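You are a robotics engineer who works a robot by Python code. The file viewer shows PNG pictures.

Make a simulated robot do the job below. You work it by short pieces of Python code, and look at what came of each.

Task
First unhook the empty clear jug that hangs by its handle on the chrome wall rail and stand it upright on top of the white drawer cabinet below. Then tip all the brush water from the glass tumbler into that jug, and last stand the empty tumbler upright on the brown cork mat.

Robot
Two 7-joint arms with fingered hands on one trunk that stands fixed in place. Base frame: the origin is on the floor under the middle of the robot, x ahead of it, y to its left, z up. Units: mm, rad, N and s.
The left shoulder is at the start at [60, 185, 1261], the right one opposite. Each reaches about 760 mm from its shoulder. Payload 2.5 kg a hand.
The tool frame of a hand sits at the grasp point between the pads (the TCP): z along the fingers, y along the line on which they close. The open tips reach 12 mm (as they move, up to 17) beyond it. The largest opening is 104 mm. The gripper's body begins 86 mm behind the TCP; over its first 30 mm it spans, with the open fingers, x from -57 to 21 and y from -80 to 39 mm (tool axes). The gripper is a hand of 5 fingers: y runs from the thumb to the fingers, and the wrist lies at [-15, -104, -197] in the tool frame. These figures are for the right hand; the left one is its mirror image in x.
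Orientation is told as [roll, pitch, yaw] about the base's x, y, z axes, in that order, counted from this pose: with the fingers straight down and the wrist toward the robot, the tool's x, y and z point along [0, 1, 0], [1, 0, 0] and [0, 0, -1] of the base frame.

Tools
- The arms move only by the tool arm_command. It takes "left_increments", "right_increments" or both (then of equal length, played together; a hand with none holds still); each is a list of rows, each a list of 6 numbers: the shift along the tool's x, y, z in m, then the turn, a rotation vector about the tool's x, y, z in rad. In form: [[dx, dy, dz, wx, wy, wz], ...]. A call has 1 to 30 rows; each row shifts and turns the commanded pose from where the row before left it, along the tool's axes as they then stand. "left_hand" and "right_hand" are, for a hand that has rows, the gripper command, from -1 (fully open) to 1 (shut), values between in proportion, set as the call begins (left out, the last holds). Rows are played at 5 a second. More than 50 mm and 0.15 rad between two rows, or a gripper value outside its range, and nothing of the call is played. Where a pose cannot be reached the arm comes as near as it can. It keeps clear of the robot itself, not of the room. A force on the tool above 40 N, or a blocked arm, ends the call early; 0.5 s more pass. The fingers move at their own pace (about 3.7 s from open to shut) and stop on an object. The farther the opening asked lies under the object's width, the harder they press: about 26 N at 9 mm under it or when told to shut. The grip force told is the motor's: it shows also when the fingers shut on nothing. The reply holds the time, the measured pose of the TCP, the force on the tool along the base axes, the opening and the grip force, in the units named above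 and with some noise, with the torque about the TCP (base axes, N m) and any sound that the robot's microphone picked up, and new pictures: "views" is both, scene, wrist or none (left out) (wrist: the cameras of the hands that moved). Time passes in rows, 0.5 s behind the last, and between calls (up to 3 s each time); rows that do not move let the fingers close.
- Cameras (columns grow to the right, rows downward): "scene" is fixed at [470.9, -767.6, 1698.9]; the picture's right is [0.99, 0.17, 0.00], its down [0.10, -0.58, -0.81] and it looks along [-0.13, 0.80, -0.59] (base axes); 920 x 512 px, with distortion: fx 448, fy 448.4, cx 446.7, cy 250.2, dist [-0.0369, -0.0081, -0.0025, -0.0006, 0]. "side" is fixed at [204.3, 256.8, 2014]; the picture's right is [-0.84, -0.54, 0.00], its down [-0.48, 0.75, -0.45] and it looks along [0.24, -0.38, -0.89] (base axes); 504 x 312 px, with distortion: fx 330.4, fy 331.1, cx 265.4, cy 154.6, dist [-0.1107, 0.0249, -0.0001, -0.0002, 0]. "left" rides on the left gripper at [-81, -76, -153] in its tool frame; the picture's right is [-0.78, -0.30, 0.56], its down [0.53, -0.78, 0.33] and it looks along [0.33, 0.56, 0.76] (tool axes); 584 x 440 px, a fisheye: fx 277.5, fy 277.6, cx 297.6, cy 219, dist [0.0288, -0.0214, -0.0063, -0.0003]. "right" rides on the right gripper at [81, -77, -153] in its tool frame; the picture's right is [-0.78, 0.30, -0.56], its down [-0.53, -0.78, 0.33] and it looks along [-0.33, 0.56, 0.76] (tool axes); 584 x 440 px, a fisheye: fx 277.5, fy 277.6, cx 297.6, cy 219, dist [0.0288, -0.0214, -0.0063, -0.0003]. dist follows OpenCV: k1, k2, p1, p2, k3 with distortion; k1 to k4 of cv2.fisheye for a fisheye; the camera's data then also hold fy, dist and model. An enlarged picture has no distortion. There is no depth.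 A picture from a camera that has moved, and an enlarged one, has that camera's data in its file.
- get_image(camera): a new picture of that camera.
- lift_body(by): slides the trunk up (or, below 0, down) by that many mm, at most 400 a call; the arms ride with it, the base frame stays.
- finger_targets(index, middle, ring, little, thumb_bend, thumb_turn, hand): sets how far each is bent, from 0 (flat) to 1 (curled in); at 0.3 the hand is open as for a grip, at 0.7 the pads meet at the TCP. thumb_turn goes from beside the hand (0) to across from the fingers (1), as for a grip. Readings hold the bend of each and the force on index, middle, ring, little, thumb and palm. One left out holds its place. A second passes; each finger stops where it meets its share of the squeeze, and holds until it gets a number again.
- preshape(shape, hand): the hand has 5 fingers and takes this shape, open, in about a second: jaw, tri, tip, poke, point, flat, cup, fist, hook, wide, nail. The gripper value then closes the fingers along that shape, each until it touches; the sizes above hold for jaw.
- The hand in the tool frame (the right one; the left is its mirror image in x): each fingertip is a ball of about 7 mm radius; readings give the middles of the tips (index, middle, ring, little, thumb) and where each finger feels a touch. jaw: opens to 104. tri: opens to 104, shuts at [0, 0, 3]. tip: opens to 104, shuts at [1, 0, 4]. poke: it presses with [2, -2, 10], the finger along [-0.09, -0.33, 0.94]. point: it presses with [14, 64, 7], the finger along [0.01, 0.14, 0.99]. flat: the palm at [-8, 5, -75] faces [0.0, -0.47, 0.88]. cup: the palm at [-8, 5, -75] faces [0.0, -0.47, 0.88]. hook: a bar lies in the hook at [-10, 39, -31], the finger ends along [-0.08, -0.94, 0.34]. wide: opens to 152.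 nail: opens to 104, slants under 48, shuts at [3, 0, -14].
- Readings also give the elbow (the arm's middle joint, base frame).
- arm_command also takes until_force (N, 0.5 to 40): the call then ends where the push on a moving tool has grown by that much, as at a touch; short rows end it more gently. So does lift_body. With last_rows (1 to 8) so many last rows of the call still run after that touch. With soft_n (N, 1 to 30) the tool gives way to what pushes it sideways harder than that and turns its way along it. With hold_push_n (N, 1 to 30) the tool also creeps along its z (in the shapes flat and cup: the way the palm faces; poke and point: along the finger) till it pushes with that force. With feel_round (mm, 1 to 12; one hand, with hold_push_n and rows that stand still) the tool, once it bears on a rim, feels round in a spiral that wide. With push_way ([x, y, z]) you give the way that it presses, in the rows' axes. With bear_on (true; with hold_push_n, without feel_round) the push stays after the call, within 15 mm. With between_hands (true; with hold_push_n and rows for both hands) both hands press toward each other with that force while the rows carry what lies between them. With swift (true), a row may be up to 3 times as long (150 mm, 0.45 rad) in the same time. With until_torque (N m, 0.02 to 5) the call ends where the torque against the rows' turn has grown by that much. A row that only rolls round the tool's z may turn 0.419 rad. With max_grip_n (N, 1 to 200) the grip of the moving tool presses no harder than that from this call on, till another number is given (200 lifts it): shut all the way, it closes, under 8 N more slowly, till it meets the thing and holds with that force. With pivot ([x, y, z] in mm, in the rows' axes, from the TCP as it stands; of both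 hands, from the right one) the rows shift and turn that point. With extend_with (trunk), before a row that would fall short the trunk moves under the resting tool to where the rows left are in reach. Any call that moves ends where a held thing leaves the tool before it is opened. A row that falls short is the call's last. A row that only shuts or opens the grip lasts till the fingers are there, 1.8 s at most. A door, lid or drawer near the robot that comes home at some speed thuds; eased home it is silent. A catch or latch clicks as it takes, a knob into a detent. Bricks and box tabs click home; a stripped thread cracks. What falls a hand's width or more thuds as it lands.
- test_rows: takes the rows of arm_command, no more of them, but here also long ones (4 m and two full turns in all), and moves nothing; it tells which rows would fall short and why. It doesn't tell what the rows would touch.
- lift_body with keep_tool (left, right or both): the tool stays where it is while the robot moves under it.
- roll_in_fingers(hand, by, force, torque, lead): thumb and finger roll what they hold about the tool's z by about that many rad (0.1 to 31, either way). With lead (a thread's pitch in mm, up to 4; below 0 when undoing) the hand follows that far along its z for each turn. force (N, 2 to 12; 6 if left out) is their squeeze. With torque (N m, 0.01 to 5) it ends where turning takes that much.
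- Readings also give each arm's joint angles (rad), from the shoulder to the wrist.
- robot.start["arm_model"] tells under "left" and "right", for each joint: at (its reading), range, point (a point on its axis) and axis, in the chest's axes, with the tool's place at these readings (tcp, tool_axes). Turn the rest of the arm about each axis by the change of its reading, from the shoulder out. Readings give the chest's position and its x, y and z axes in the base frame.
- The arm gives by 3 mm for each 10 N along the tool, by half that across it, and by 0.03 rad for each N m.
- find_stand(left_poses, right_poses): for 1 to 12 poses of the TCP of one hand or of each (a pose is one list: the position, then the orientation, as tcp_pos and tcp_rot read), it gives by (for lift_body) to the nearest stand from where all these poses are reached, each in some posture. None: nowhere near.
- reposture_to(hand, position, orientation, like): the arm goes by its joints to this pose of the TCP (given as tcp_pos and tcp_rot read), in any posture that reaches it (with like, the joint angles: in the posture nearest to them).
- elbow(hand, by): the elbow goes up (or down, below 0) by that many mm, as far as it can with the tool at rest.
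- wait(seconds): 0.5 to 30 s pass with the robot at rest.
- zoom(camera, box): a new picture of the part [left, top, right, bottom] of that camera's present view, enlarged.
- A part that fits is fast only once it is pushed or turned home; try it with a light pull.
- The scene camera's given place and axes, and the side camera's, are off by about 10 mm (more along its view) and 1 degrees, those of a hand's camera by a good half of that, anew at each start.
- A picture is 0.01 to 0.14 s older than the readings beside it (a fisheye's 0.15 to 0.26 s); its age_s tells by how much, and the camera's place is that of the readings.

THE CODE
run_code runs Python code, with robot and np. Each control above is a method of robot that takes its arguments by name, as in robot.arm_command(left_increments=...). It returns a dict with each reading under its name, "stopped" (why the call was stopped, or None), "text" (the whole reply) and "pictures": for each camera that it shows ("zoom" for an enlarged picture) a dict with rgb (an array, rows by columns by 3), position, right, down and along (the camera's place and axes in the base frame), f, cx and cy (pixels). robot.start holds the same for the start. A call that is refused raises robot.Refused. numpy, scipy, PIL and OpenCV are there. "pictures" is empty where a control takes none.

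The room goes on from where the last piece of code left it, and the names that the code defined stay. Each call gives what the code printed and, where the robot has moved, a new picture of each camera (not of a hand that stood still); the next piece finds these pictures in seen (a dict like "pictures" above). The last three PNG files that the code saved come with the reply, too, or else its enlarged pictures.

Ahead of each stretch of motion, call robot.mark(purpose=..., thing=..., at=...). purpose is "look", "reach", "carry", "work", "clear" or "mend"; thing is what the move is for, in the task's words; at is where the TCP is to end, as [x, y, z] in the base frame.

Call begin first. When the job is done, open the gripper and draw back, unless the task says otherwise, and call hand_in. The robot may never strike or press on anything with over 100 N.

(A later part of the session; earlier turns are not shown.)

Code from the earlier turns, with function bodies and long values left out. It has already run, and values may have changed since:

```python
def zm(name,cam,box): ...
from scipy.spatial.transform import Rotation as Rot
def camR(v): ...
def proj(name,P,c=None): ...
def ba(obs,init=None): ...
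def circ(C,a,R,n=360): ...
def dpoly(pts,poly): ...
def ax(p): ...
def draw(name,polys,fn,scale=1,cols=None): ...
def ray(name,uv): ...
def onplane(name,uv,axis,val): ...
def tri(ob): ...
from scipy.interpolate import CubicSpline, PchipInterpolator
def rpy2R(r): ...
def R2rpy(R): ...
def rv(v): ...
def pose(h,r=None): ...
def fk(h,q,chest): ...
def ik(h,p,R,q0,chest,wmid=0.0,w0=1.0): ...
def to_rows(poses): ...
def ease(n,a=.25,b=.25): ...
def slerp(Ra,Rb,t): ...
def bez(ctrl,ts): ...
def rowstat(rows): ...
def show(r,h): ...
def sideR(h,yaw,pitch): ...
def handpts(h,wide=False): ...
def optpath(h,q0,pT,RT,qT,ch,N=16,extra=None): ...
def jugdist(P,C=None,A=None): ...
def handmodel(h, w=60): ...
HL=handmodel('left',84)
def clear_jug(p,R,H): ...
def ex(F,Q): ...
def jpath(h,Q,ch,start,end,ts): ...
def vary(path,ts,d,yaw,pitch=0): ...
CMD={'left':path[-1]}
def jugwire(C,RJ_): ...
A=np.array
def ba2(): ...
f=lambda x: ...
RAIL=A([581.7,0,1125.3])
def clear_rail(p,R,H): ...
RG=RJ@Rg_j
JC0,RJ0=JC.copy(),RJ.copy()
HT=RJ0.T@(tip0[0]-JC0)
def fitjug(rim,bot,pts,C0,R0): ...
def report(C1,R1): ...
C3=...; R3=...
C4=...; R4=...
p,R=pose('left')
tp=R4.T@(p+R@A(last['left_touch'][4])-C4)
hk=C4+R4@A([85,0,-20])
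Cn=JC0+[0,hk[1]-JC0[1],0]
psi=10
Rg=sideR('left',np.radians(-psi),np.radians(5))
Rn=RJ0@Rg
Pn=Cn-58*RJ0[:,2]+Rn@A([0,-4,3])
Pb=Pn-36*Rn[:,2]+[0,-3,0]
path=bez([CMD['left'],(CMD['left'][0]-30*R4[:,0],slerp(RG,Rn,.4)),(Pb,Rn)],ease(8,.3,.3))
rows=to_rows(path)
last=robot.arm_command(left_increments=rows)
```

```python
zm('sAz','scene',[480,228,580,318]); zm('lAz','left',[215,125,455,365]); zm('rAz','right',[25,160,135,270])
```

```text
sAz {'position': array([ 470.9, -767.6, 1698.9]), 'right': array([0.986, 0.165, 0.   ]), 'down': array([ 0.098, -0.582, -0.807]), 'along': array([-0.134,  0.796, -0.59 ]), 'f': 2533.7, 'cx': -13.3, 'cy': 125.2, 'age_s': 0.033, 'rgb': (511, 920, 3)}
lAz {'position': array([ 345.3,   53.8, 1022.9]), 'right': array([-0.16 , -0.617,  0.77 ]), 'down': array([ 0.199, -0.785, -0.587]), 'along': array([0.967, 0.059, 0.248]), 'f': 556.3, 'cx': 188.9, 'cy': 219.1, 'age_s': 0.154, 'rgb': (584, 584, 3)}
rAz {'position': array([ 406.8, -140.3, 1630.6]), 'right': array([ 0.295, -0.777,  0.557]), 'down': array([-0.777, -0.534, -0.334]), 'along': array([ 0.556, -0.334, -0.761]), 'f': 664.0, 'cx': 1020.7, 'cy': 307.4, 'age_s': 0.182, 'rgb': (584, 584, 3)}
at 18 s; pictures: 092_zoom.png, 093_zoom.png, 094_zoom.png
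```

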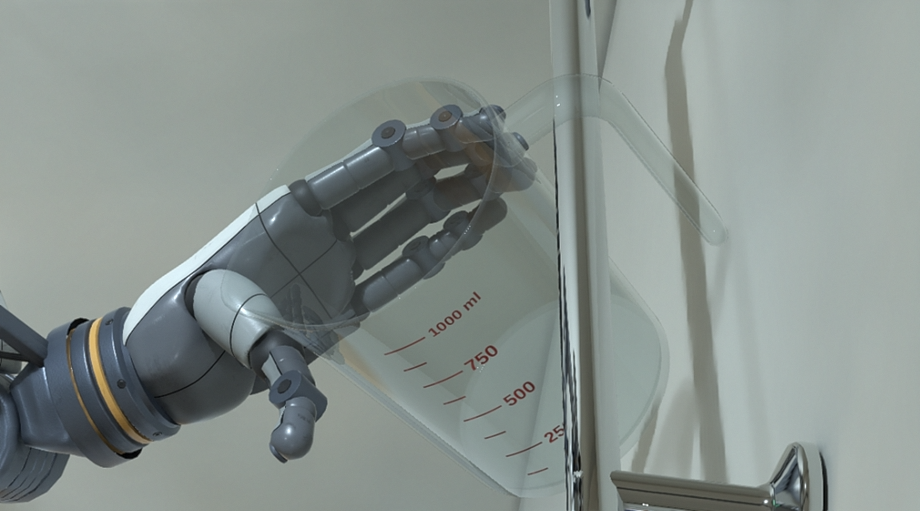

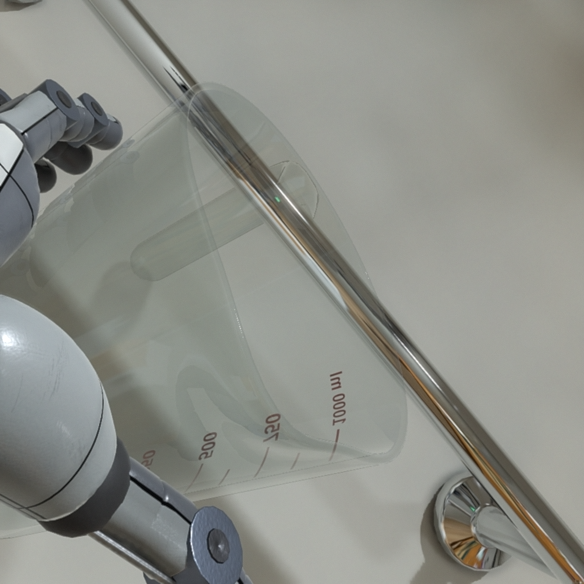

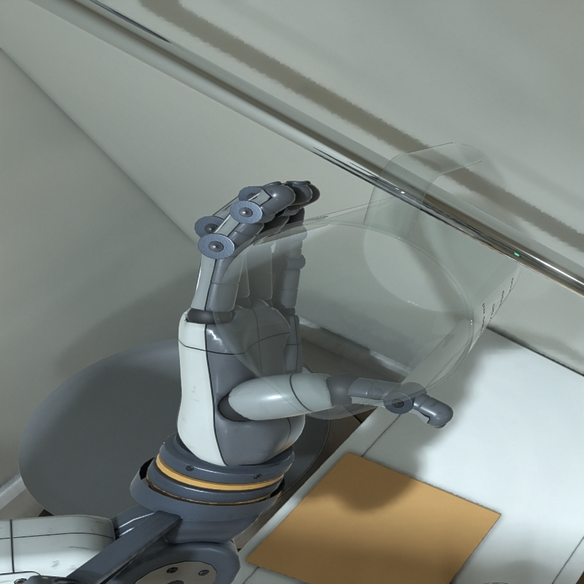

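```python
CMD['left']=pose('left')
def jugd2(W,C,R):
    q=(W-C)@R; h=q[:,2]; hc=np.clip(h,-145,0); out=[]
    az=np.radians(np.arange(0,361,3)); b=np.clip(1-np.abs(np.degrees(az)-180)/28,0,1)
    for qq,hh in zip(q,hc):
        r=57.5+hh*8/145+b*15*(hh+145)/145; P=np.c_[r*np.cos(az),r*np.sin(az)]
        d=np.linalg.norm(P-qq[:2],axis=1); i=d.argmin(); dr=d[i]*np.sign(np.hypot(*qq[:2])-r[i]); da=abs(qq[2]-hh)
        out.append(dr if da==0 else np.hypot(max(dr,0),da))
    return A(out)
HC=handmodel('left',62)
print('now',(jugd2(CMD['left'][0]+HL[:,:3]@CMD['left'][1].T,C4,R4)-HL[:,3]).round()[:7])
for psi in (22,17,12):
    Rg=sideR('left',np.radians(-psi),np.radians(4)); Rn=R4@Rg; Pn=C4-58*R4[:,2]+Rn@A([0,-4,5])
    print(psi,Pn,'wrist',Pn+Rn@A([15,-104,-197]))
    for H in(HL,HC): print((jugd2(Pn+H[:,:3]@Rn.T,C4,R4)-H[:,3]).round().astype(int).tolist())
    path=bez([CMD['left'],(CMD['left'][0]-16*R4[:,0],slerp(RG,Rn,.25)),(Pn-22*Rn[:,2],slerp(RG,Rn,.9)),(Pn,Rn)],ease(10,.3,.4))
    print([round((jugd2(p+HL[:,:3]@R.T,C4,R4)-HL[:,3]).min()) for p,R in path],[round(clear_rail(p,R,HL).min()) for p,R in path])
    P1=Pn+120*R4[:,2]+8*R4[:,0]+[0,30,0]
    print(robot.test_rows(left_increments=to_rows(path+[(P1,rv([0,0,-.22])@Rn),(P1+[-35,10,0],rv([0,0,-.3])@rv([0,.15,0])@Rn),(A([430,50,1060.]),rv([0,0,-.5])@rv([0,.45,0])@Rn),(A([450,40,950.]),rv([0,0,-.3])@Rg)]))['text'].split('\n')[0])
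```

```text
now [27. 17. 10.  6.  1. 12. 27.]
22 [ 546.922   37.636 1047.75 ] wrist [388.586 -17.955 900.477]
[24, 16, 11, 8, 3, 5, 12, 17, 14, 15, 14, 10, 13, 11, 16, 34, 18, 15, 18, 17, 12, 15, 13, 19, 36, 19, 18, 20, 19, 15, 18, 15, 22, 39, 25, 24, 26, 25, 22, 25, 17, 24, 41, 44, 79, 113, 77]
[2, -3, -2, 1, -4, 2, 12, -5, -3, 5, 4, 5, 13, 11, 16, 34, -4, -2, 7, 6, 7, 15, 13, 19, 36, -4, 0, 10, 9, 10, 18, 15, 22, 39, -1, 6, 16, 15, 17, 25, 17, 24, 41, 44, 79, 113, 77]
[1, 2, 6, 10, 12, 12, 11, 8, 5, 3, 3] [35, 37, 43, 49, 55, 59, 61, 60, 57, 54, 53]
every row is in reach
17 [ 547.204   37.994 1048.071] wrist [395.431 -35.9   901.94 ]
[24, 16, 11, 9, 4, 6, 13, 17, 14, 16, 15, 10, 12, 11, 14, 35, 18, 15, 18, 17, 12, 15, 13, 17, 37, 19, 18, 20, 19, 15, 18, 15, 21, 40, 25, 24, 26, 25, 22, 25, 17, 23, 42, 45, 80, 115, 78]
[2, -3, -2, 3, -2, 4, 13, -5, -4, 5, 4, 5, 12, 11, 14, 35, -4, -2, 7, 6, 7, 15, 13, 17, 37, -4, 0, 10, 9, 10, 18, 15, 21, 40, 0, 6, 16, 15, 17, 25, 17, 23, 42, 45, 80, 115, 78]
[1, 2, 6, 11, 13, 13, 12, 10, 7, 5, 4] [35, 37, 43, 51, 58, 63, 66, 66, 64, 61, 60]
left hand would fall short: row 8, 9, 10 (row 8: the arm is stretched; short by 6.0 mm and 0.035 rad; another posture of the arm reaches the last pose; with extend_with the robot looks for a place from which the rows are in reach)
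12 [ 547.457   38.387 1048.376] wrist [403.407 -53.246 904.491]
[24, 16, 11, 9, 4, 8, 15, 17, 14, 15, 14, 10, 12, 10, 13, 36, 18, 15, 18, 17, 12, 15, 12, 16, 39, 19, 18, 20, 19, 15, 18, 15, 19, 41, 25, 24, 26, 25, 22, 25, 17, 22, 43, 46, 81, 116, 81]
[2, -3, -2, 4, -1, 5, 15, -5, -4, 5, 4, 5, 12, 10, 13, 36, -4, -2, 7, 6, 7, 15, 12, 16, 39, -3, 0, 10, 9, 10, 18, 15, 19, 41, 0, 6, 16, 15, 17, 25, 17, 22, 43, 46, 81, 116, 81]
[1, 2, 7, 11, 14, 14, 13, 11, 8, 5, 4] [35, 38, 44, 53, 61, 67, 71, 72, 70, 68, 67]
left hand would fall short: row 7, 8, 9, 10 (row 7: the arm would meet the robot's body; short by 5.0 mm and 0.07 rad; another posture of the arm reaches the last pose; with extend_with the robot looks for a place from which the rows are in reach)
at 18 s; pictures: scene, side
```

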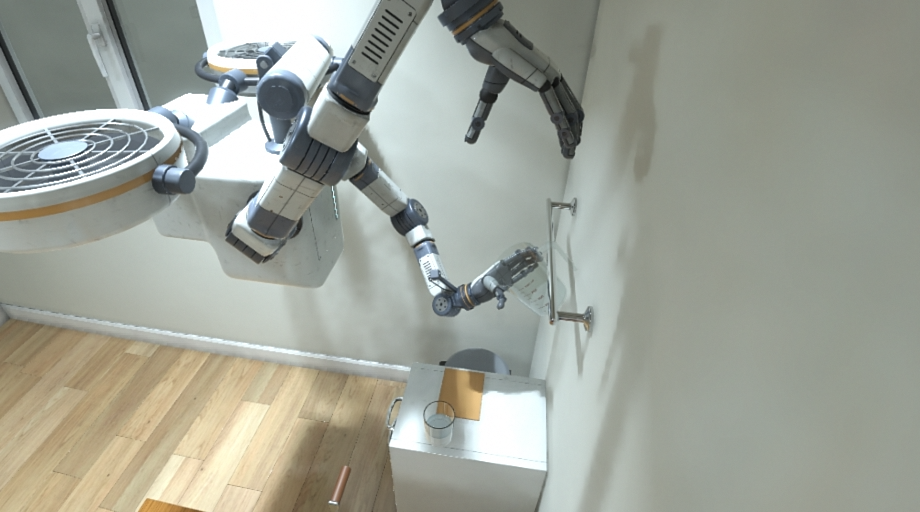

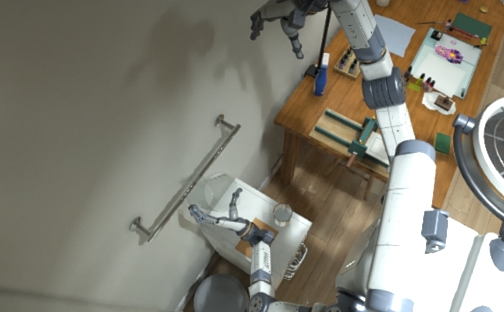

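```python
psi=17
Rg=sideR('left',np.radians(-psi),np.radians(10)); Rn=R4@Rg; Pn=C4-54*R4[:,2]+Rn@A([0,-4,4])
path=bez([CMD['left'],(CMD['left'][0]-16*R4[:,0],slerp(RG,Rn,.25)),(Pn-22*Rn[:,2],slerp(RG,Rn,.9)),(Pn,Rn)],ease(10,.3,.4))
print([round((jugd2(p+HL[:,:3]@R.T,C4,R4)-HL[:,3]).min()) for p,R in path],[round(clear_rail(p,R,HL).min()) for p,R in path])
P1=Pn+120*R4[:,2]+8*R4[:,0]+[0,30,0]
t=robot.test_rows(left_increments=to_rows(path+[(P1,rv([0,0,-.22])@Rn),(P1+[-35,10,0],rv([0,0,-.3])@rv([0,.15,0])@Rn),(A([430,50,1060.]),rv([0,0,-.5])@rv([0,.45,0])@Rn),(A([450,40,950.]),rv([0,0,-.3])@Rg)]))['text'].split('\n')[0]; print(t)
if t.startswith('every'):
    robot.mark(purpose="mend",thing="the grip on the clear jug",at=Pn.round().tolist())
    last=robot.arm_command(left_increments=to_rows(path),left_hand=-1); CMD['left']=path[-1]; show(last,'left')
    p,R=pose('left'); print(p-Pn,Rot.from_matrix(R@Rn.T).as_rotvec())
    zm('sBz','scene',[480,228,580,318]); zm('lBz','left',[215,125,455,365]); zm('rBz','right',[25,160,135,270])
    draw('sBz',jugwire(C4,R4),'a.png'); draw('lBz',jugwire(C4,R4),'b.png'); draw('rBz',jugwire(C4,R4),'c.png')
```

```text
[1, 2, 6, 10, 12, 13, 11, 9, 6, 5, 4] [35, 37, 43, 51, 57, 62, 65, 65, 63, 60, 59]
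every row is in reach
stopped None t 20.2 chest [-1.2, -0.8, 1260.5]
  left_tcp_pos [543.5, 38.5, 1051.2]
  left_tcp_rot [-2.081, -0.226, 1.575]
  left_contact_force [0.2, -1.2, -0.1]
  left_moment [-0.04, 0.0, -0.03]
  left_width 151.6
  left_finger_force 0.1
  left_shape wide
  left_bend [0.14, 0.16, 0.13, 0.0, 0.0, 1.0]
  left_finger forces [0.0, 0.0, 0.0, 0.0, 0.1, 0.1]
  left_fingertips [[-5.8, 81.7, -14.0], [11.8, 82.7, -13.2], [28.3, 83.9, -16.7], [46.1, 79.1, -37.4], [-0.1, -83.8, -15.4]]
  left_joint angles [0.679, -0.168, -1.33, 0.593, 1.78, 1.77, 0.597]
  left_elbow [228.1, 122.7, 1056.8]
  left joints allow a turn about the tool's z of [0.0, -4.538]
[-0.584  1.017  1.017] [-0.002 -0.    -0.003]
sBz {'position': array([ 470.9, -767.6, 1698.9]), 'right': array([0.986, 0.165, 0.   ]), 'down': array([ 0.098, -0.582, -0.807]), 'along': array([-0.134,  0.796, -0.59 ]), 'f': 2533.7, 'cx': -13.3, 'cy': 125.2, 'age_s': 0.021, 'rgb': (511, 920, 3)}
lBz {'position': array([ 371.4,  -35.8, 1029.2]), 'right': array([ 0.106, -0.502,  0.859]), 'down': array([ 0.554, -0.687, -0.47 ]), 'along': array([0.825, 0.526, 0.205]), 'f': 556.3, 'cx': 188.9, 'cy': 219.1, 'age_s': 0.176, 'rgb': (584, 584, 3)}
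rBz {'position': array([ 406.8, -140.2, 1630.6]), 'right': array([ 0.295, -0.776,  0.557]), 'down': array([-0.777, -0.534, -0.334]), 'along': array([ 0.557, -0.334, -0.76 ]), 'f': 664.0, 'cx': 1020.7, 'cy': 307.4, 'age_s': 0.171, 'rgb': (584, 584, 3)}
at 20 s; pictures: scene, left, side, a.png, b.png, c.png
```

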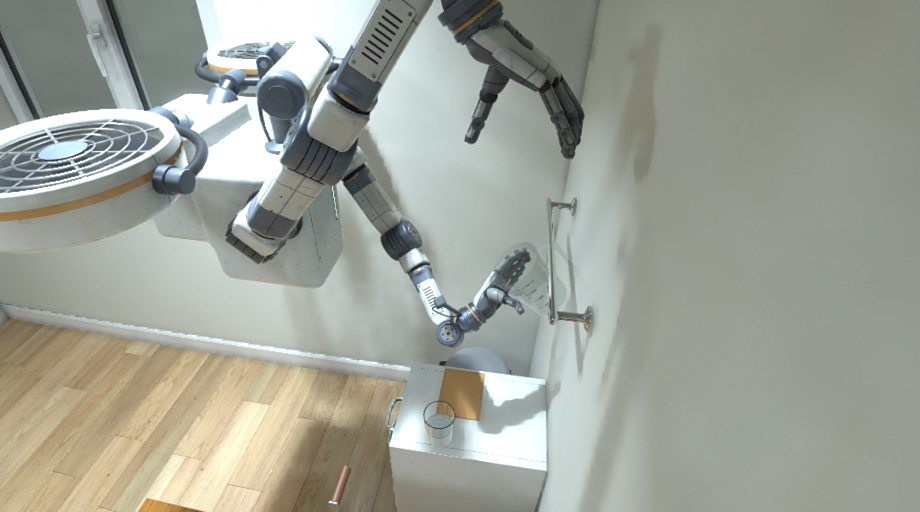

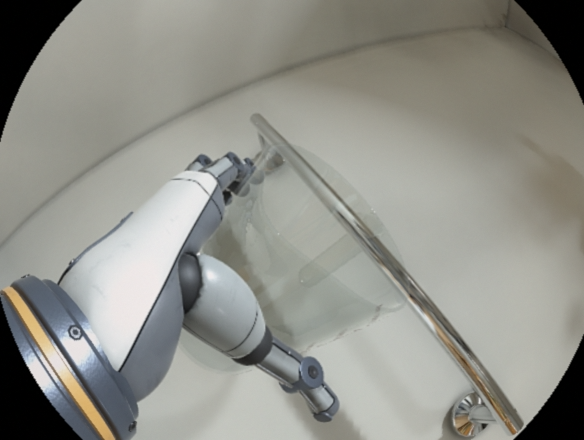

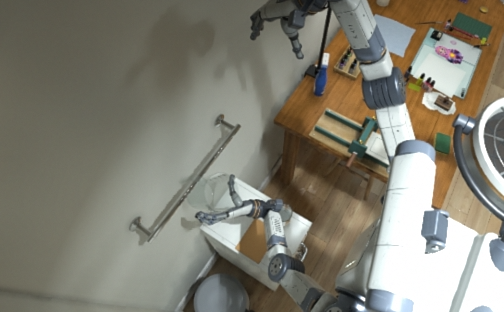

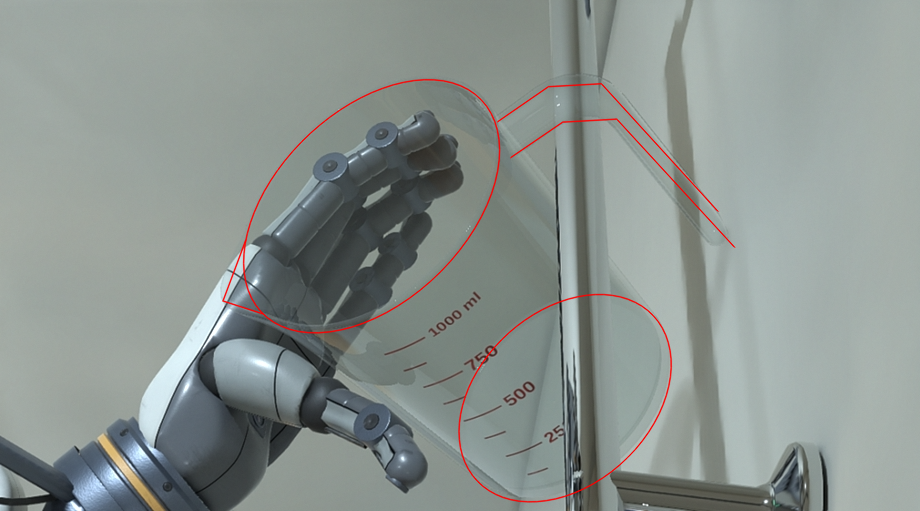

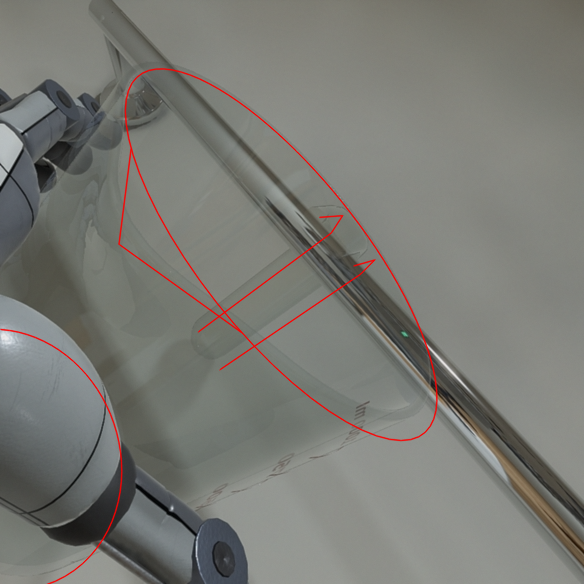

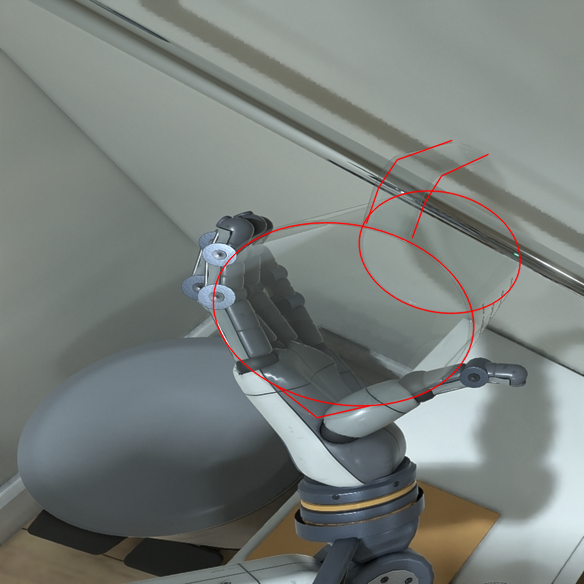

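```python
robot.mark(purpose="reach",thing="the clear jug on the wall rail",at=Pn.round().tolist())
last=robot.arm_command(left_increments=[[0]*6]*4,left_hand=1,max_grip_n=16); show(last,'left')
zm('sCz','scene',[480,228,580,318]); zm('lCz','left',[215,125,455,365]); zm('rCz','right',[25,160,135,270])
```

```text
stopped None t 22.9 chest [-1.5, -0.7, 1260.5]
  left_tcp_pos [543.0, 37.9, 1050.7]
  left_tcp_rot [-2.084, -0.225, 1.579]
  left_contact_force [-3.0, 0.9, -0.7]
  left_mean force [-1.07, 0.25, 0.16]
  left_moment [-0.01, -0.05, 0.17]
  left_width 111.1
  left_finger_force 15.7
  left_shape wide
  left_bend [0.29, 0.31, 0.34, 0.36, 0.38, 0.96]
  left_finger forces [14.2, 6.9, 2.4, 0.0, 22.3, 0.0]
  left_fingertips [[-6.5, 62.3, 0.1], [11.4, 56.9, 4.0], [27.2, 54.9, -0.2], [43.0, 53.4, -17.4], [-1.0, -62.7, -1.1]]
  left_touch [[-8.7, 53.6, -20.4], [10.2, 53.4, 4.1], [27.3, 50.2, 0.6], None, [-0.8, -57.9, -4.5]]
  left_joint angles [0.677, -0.169, -1.33, 0.59, 1.78, 1.777, 0.599]
  left_elbow [226.3, 120.2, 1058.2]
  left joints allow a turn about the tool's z of [0.0, -4.538]
sCz {'position': array([ 470.9, -767.6, 1698.9]), 'right': array([0.986, 0.165, 0.   ]), 'down': array([ 0.098, -0.582, -0.807]), 'along': array([-0.134,  0.796, -0.59 ]), 'f': 2533.7, 'cx': -13.3, 'cy': 125.2, 'age_s': 0.043, 'rgb': (511, 920, 3)}
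lCz {'position': array([ 370.9,  -36.7, 1027.4]), 'right': array([ 0.108, -0.501,  0.859]), 'down': array([ 0.558, -0.684, -0.469]), 'along': array([0.822, 0.53 , 0.205]), 'f': 556.3, 'cx': 188.9, 'cy': 219.1, 'age_s': 0.164, 'rgb': (584, 584, 3)}
rCz {'position': array([ 406.4, -140.1, 1630.8]), 'right': array([ 0.295, -0.776,  0.557]), 'down': array([-0.777, -0.534, -0.334]), 'along': array([ 0.557, -0.334, -0.76 ]), 'f': 664.0, 'cx': 1020.7, 'cy': 307.4, 'age_s': 0.192, 'rgb': (584, 584, 3)}
at 23 s; pictures: scene, left, side, 106_zoom.png, 107_zoom.png, 108_zoom.png
```

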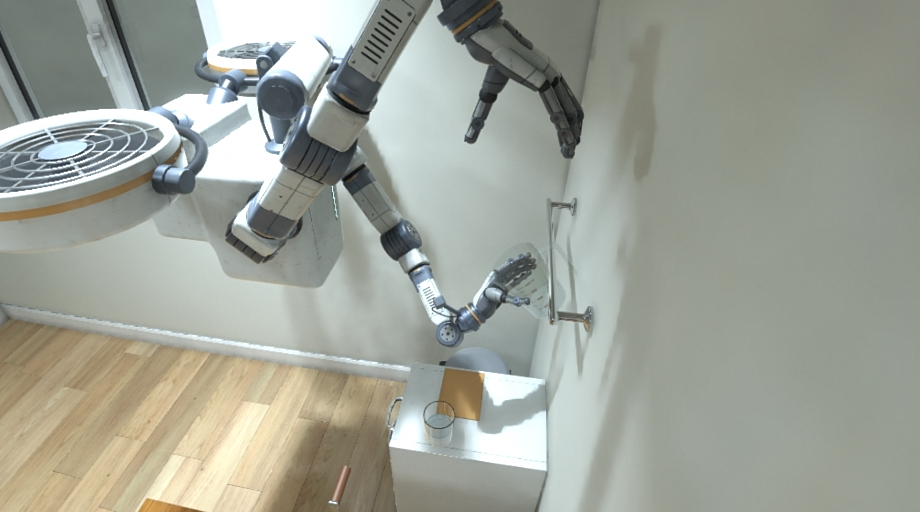

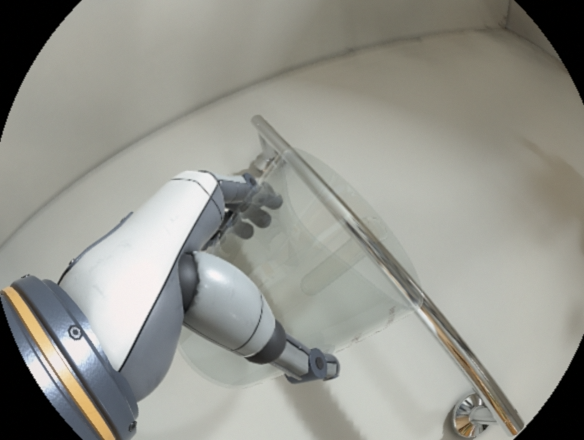

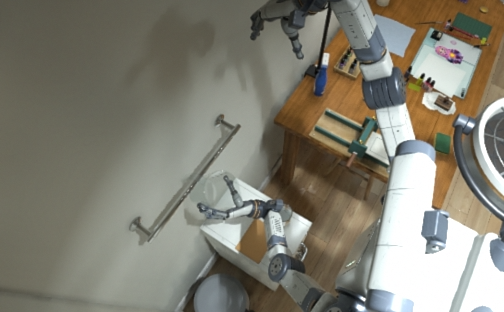

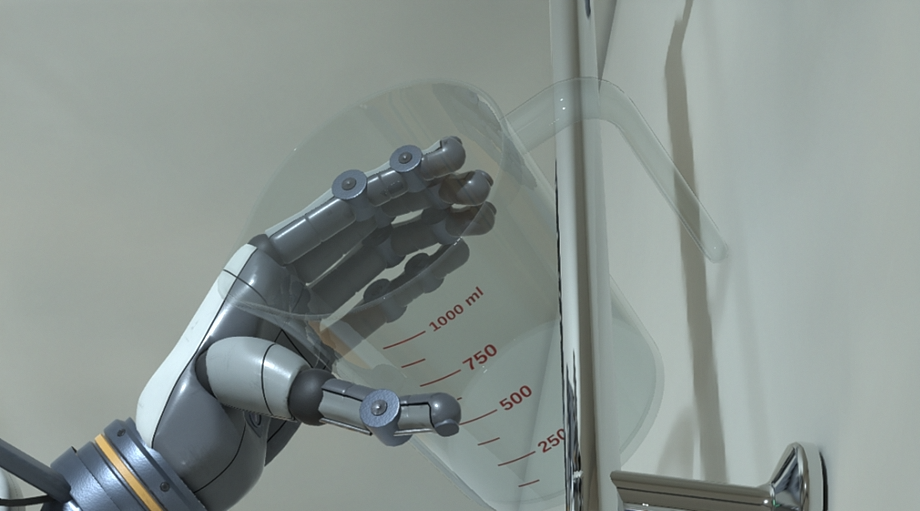

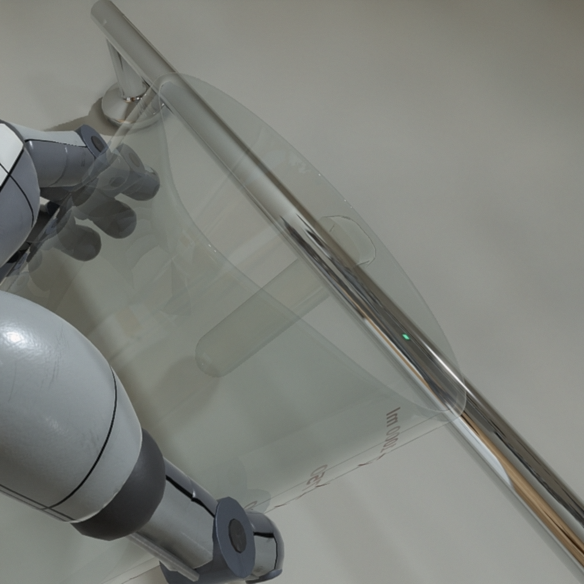

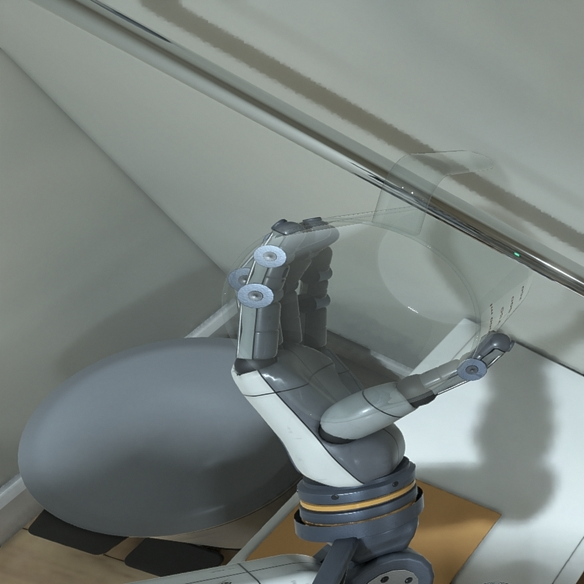

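```python
C5,R5=fitjug({'sCz':[(440,79),(400,86),(365,103),(325,124),(295,150),(255,210),(485,98),(503,145),(488,203),(455,247),(410,286),(350,313)],
 'lCz':[(180,73),(230,97),(290,146),(355,208),(420,292),(455,360),(465,405),(160,100),(168,160)],
 'rCz':[(365,222),(420,241),(462,280),(480,325),(240,265),(222,315)]},
 {'sCz':[(664,385),(654,432),(625,474),(645,332)]},
 [('sCz',HT,(717,256)),('lCz',HT,(203,369)),('rCz',HT,(490,160))],C4,R4)
report(C5,R5)
p,R=pose('left'); Cj_t=R.T@(C5-p); Rj_t=R.T@R5
def jug2tool(C,Rj): Rt=Rj@Rj_t.T; return C-Rt@Cj_t,Rt
def tool2jug(p,R): return p+R@Cj_t,R@Rj_t
# jug surface samples
S=[]
for h in np.linspace(-145,0,16):
    for a in np.radians(np.arange(0,360,10)): r=58.5+h*9/145; S.append([r*np.cos(a),r*np.sin(a),h])
BODY=A(S); HND=A([[u,y,h] for y in(-11,0,11) for u in(92.5,100) for h in np.linspace(-28,-115,20)])
def jugclear(C,Rj):
    o=[]
    for M in(BODY,HND):
        W=C+M@Rj.T; o.append((np.hypot(W[:,0]-RAIL[0],W[:,2]-RAIL[2])-9).min())
    return round(o[0]),round(o[1]),round(650-W[:,0].max())
def jugpose(tilt,yaw,u,a,y):
    # rail passes through (u,0,a) of the jug at base y
    Rj=rv([0,0,yaw])@rv([0,-tilt,0]); return A([RAIL[0],y,RAIL[2]])-Rj@A([u,0,a]),Rj
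s=-(R5[:,1]@(A([RAIL[0],0,RAIL[2]])-C5))/R5[1,1]; print('hook y',s,R5.T@(A([RAIL[0],s,RAIL[2]])-C5),np.degrees(Rot.from_matrix(R5).as_euler('xyz')),jugclear(C5,R5),jugclear(JC0,RJ0))
draw('sCz',jugwire(C5,R5),'a.png'); draw('lCz',jugwire(C5,R5),'b.png')
```

```text
[ 0.481 -2.75   3.992 -0.061  0.034 -0.024] [ 2.7  0.7 -2.7  0.6  0.8 -1.2 -0.3 -1.4  0.1 -1.2 -1.2 -3.4  2.3  0.9 -0.7  2.2  2.1 -0.9 -3.2 -6.9  4.6  0.9  1.5  0.1  3.1 -6.3 -0.3 -0.8  2.9
  5.4  1.9  9.4 -1.8  9.1  1.9 -5.6 -2.2]
C [ 506.959   29.368 1093.925] axis [-0.608 -0.117  0.785] U [0.766 0.173 0.62 ]
in tool: C [-56.037   1.615  -9.869] R [[-0.117  0.105 -0.988]
 [ 0.301  0.951  0.065]
 [ 0.946 -0.29  -0.143]]
axis at x [ 0.    -2.101 -1.757] -56.742579361140415
axis at x [24.    -3.692  1.718] -81.0449105980506
rail in jug [ 76.659 -16.099 -20.852] [ 0.173  0.978 -0.117] tip [ 649.776   58.013 1064.609]
tip gaps [ 1.477 -1.611 -1.878  2.076 -1.167]
[[ 21.91   60.046 -46.372]
 [ 21.88   55.659 -64.96 ]
 [ 15.454  56.632 -80.094]
 [ -3.124  61.848 -93.337]
 [-17.509 -57.945 -59.817]] [  69.953   68.54    74.737   92.892 -106.813]
hook y 45.83221280692168 [ 79.514  -0.    -22.786] [ -1.138 -38.28   12.762] (12, 2, -6) (16, 2, -4)
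at 23 s; pictures: a.png, b.png
```

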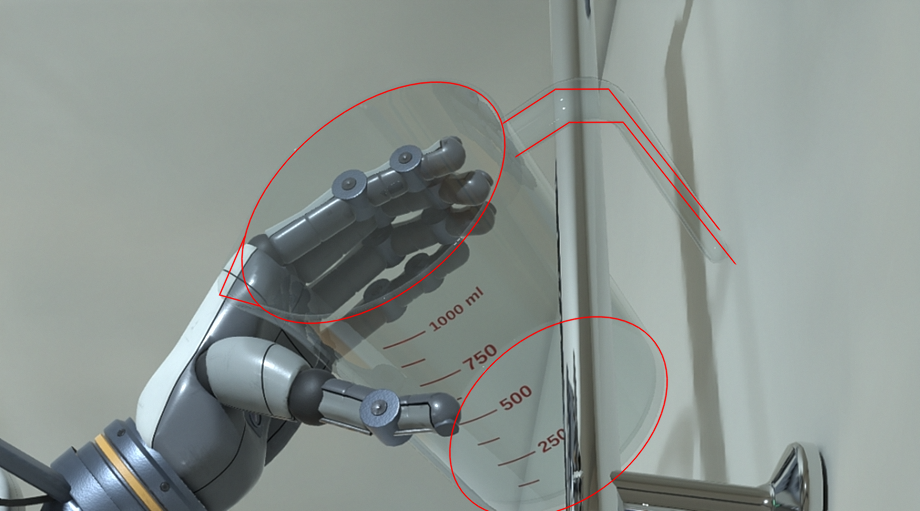

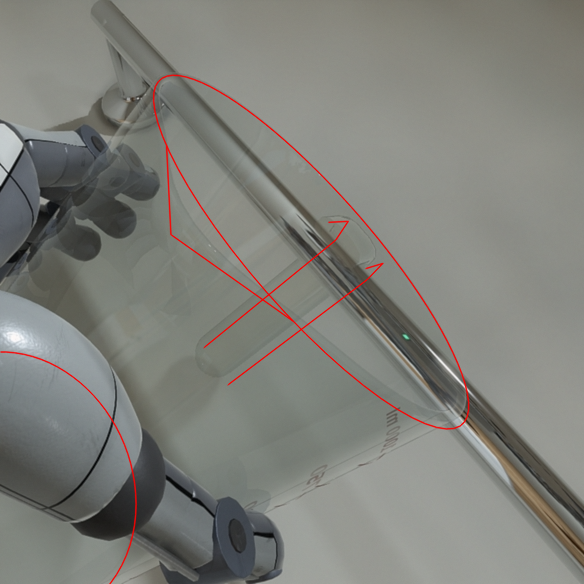

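```python
d=np.radians
K=A([[d(38.28),d(12.76),79.5,-22.8,45.8],[d(35),d(7),73.5,-55,48],[d(30),d(1),71.5,-95,52],[d(26),d(-4),73,-128,56],[d(22),d(-8),84,-148,60]])
s=np.r_[0,np.cumsum(np.linalg.norm(np.diff(K[:,2:],axis=0),axis=1))]; s/=s[-1]
cs=PchipInterpolator(s,K); ts=ease(15,.3,.25)
JP=[jugpose(*cs(t)) for t in ts]; pa=[jug2tool(*j) for j in JP]
d0=CMD['left'][0]-pa[0][0]; w0=Rot.from_matrix(CMD['left'][1]@pa[0][1].T).as_rotvec(); print(d0,w0)
pa=[(p+d0*(1-t),rv(w0*(1-t))@R) for (p,R),t in zip(pa,ts)]
print([jugclear(*tool2jug(*x)) for x in pa]); print([round(clear_rail(p,R,HC).min()) for p,R in pa]); print(rowstat(to_rows(pa)),pa[-1][0])
ZT=621.0
JPL=A([535,25,ZT+144.7]); RJPL=rv([0,0,d(-20)])
PPL,RPL=jug2tool(JPL,RJPL); print(PPL)
DZ=-180
Ce,Re=JP[-1]
ctl=[pa[-1],(pa[-1][0]+[-75,25,5],rv([0,0,d(-25)])@rv([0,-d(12),0])@Rj_t.T),(A([425,70,1100.]),rv([0,0,d(-32)])@Rj_t.T),(A([420,55,930.]),rv([0,0,d(-25)])@Rj_t.T),(PPL+[-8,0,30-DZ],RPL)]
pb=bez(ctl,ease(22,.3,.3))
print([jugclear(*tool2jug(*x)) for x in pb]); print(rowstat(to_rows(pb)))
for p,R in pb[::2]: print(p,p+R@A([15,-104,-197]))
print(robot.test_rows(left_increments=to_rows(pa[::3]+pb[1:]))['text'])
```

```text
[ 1.245 -1.044 -0.554] [-0.012 -0.    -0.013]
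[(11, 4, -7), (11, 3, -6), (11, 5, -3), (10, 6, 1), (9, 8, 6), (9, 10, 12), (9, 11, 19), (9, 12, 25), (9, 12, 31), (10, 12, 36), (12, 12, 42), (13, 12, 46), (15, 16, 51), (20, 20, 58), (23, 24, 63), (25, 25, 64)]
[49, 48, 45, 42, 39, 38, 37, 37, 39, 40, 43, 47, 53, 60, 66, 68]
(15, np.float64(13.00362676770918), np.float64(0.039611416409195035)) [ 473.078   76.77  1179.2  ]
[537.666  25.615 708.844]
[(25, 25, 64), (27, 25, 66), (34, 25, 73), (44, 25, 82), (57, 25, 92), (69, 28, 102), (80, 34, 112), (89, 44, 119), (95, 51, 124), (97, 56, 127), (97, 58, 128), (95, 59, 128), (91, 65, 125), (92, 78, 121), (97, 93, 114), (105, 111, 105), (115, 128, 94), (124, 143, 80), (131, 155, 65), (136, 163, 50), (139, 167, 37), (140, 170, 28), (141, 171, 25)]
(22, np.float64(24.440690116464566), np.float64(0.05847458922966952))
[ 473.078   76.77  1179.2  ] [ 263.501   65.538 1103.034]
[ 465.365   79.242 1179.348] [ 254.181   75.026 1107.004]
[ 448.172   83.754 1175.652] [ 233.921   97.397 1114.329]
[ 432.663   85.271 1160.446] [ 216.785  119.557 1114.937]
[ 424.894   82.187 1132.088] [ 209.302  132.175 1102.574]
[ 424.421   75.834 1093.884] [ 209.647  134.715 1077.911]
[ 430.262   67.466 1049.446] [ 215.747  129.122 1043.805]
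[ 442.656   57.88  1003.432] [ 227.415  117.207 1004.7  ]
[463.063  47.416 961.562] [246.266 100.557 966.594]
[491.272  36.898 932.443] [272.739  82.205 938.795]
[518.239  28.748 920.742] [298.557  68.08  927.278]
[529.666  25.615 918.844] [309.616  62.831 925.384]
every row is in reach
left fingertips at the last pose, as now bent (base frame): [[568.0, 74.0, 929.0], [567.0, 69.0, 911.0], [561.0, 72.0, 896.0], [545.0, 83.0, 882.0], [491.0, -24.0, 916.0]]
at 23 s; pictures: scene, side
```

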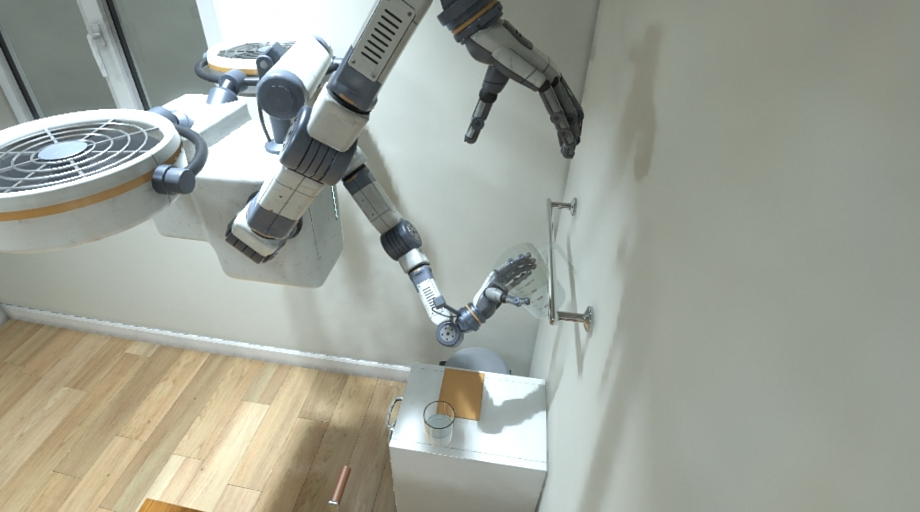

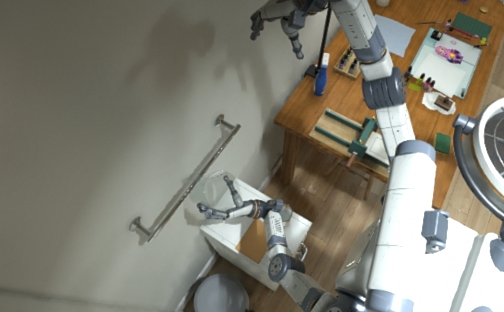

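```python
robot.mark(purpose="carry",thing="the clear jug, off the rail and onto the white drawer cabinet",at=PPL.round().tolist())
last=robot.arm_command(left_increments=to_rows(pa)); show(last,'left'); CMD['left']=pa[-1] if not last['stopped'] else pose('left')
zm('sDz','scene',[455,170,575,290]); zm('lDz','left',[215,125,455,365]); zm('dDz','side',[170,150,290,270])
jw=jugwire(*tool2jug(*pose('left')))
draw('sDz',jw,'a.png'); draw('lDz',jw,'b.png'); draw('dDz',jw,'c.png',2)
```

```text
stopped None t 26.2 chest [-1.1, -0.8, 1260.5]
  left_tcp_pos [473.0, 77.2, 1179.4]
  left_tcp_rot [-1.799, -0.172, 1.17]
  left_contact_force [1.1, -0.2, -1.9]
  left_moment [0.01, 0.01, 0.02]
  left_width 111.5
  left_finger_force 15.6
  left_shape wide
  left_bend [0.3, 0.32, 0.34, 0.36, 0.2, 0.97]
  left_finger forces [12.6, 8.0, 3.1, 0.0, 24.4, 0.0]
  left_fingertips [[-5.0, 62.0, 1.7], [11.4, 56.9, 4.0], [28.2, 53.5, -0.1], [43.0, 53.4, -17.4], [0.1, -64.4, -1.1]]
  left_touch [[-8.4, 52.0, -18.8], [10.9, 51.5, 5.1], [26.3, 49.0, 1.1], None, [-1.0, -58.4, -4.5]]
  left_joint angles [0.668, 0.593, -1.316, 2.169, 2.079, 1.597, -0.161]
  left_elbow [208.4, 321.1, 1080.2]
  left joints allow a turn about the tool's z of [5.76, -1.047]
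sDz {'position': array([ 470.9, -767.6, 1698.9]), 'right': array([0.986, 0.165, 0.   ]), 'down': array([ 0.098, -0.582, -0.807]), 'along': array([-0.134,  0.796, -0.59 ]), 'f': 1904.1, 'cx': 168.4, 'cy': 341.1, 'age_s': 0.044, 'rgb': (511, 920, 3)}
lDz {'position': array([ 286.4,   66.1, 1210.1]), 'right': array([ 0.163, -0.551,  0.818]), 'down': array([ 0.14 , -0.808, -0.573]), 'along': array([ 0.977,  0.208, -0.055]), 'f': 556.3, 'cx': 188.9, 'cy': 219.1, 'age_s': 0.165, 'rgb': (584, 584, 3)}
dDz {'position': array([ 204.3,  256.8, 2014. ]), 'right': array([-0.845, -0.536,  0.   ]), 'down': array([-0.478,  0.754, -0.449]), 'along': array([ 0.241, -0.38 , -0.893]), 'f': 843.2, 'cx': 344.6, 'cy': 11.7, 'age_s': 0.024, 'rgb': (313, 504, 3)}
at 26 s; pictures: scene, left, side, a.png, b.png, c.png
```

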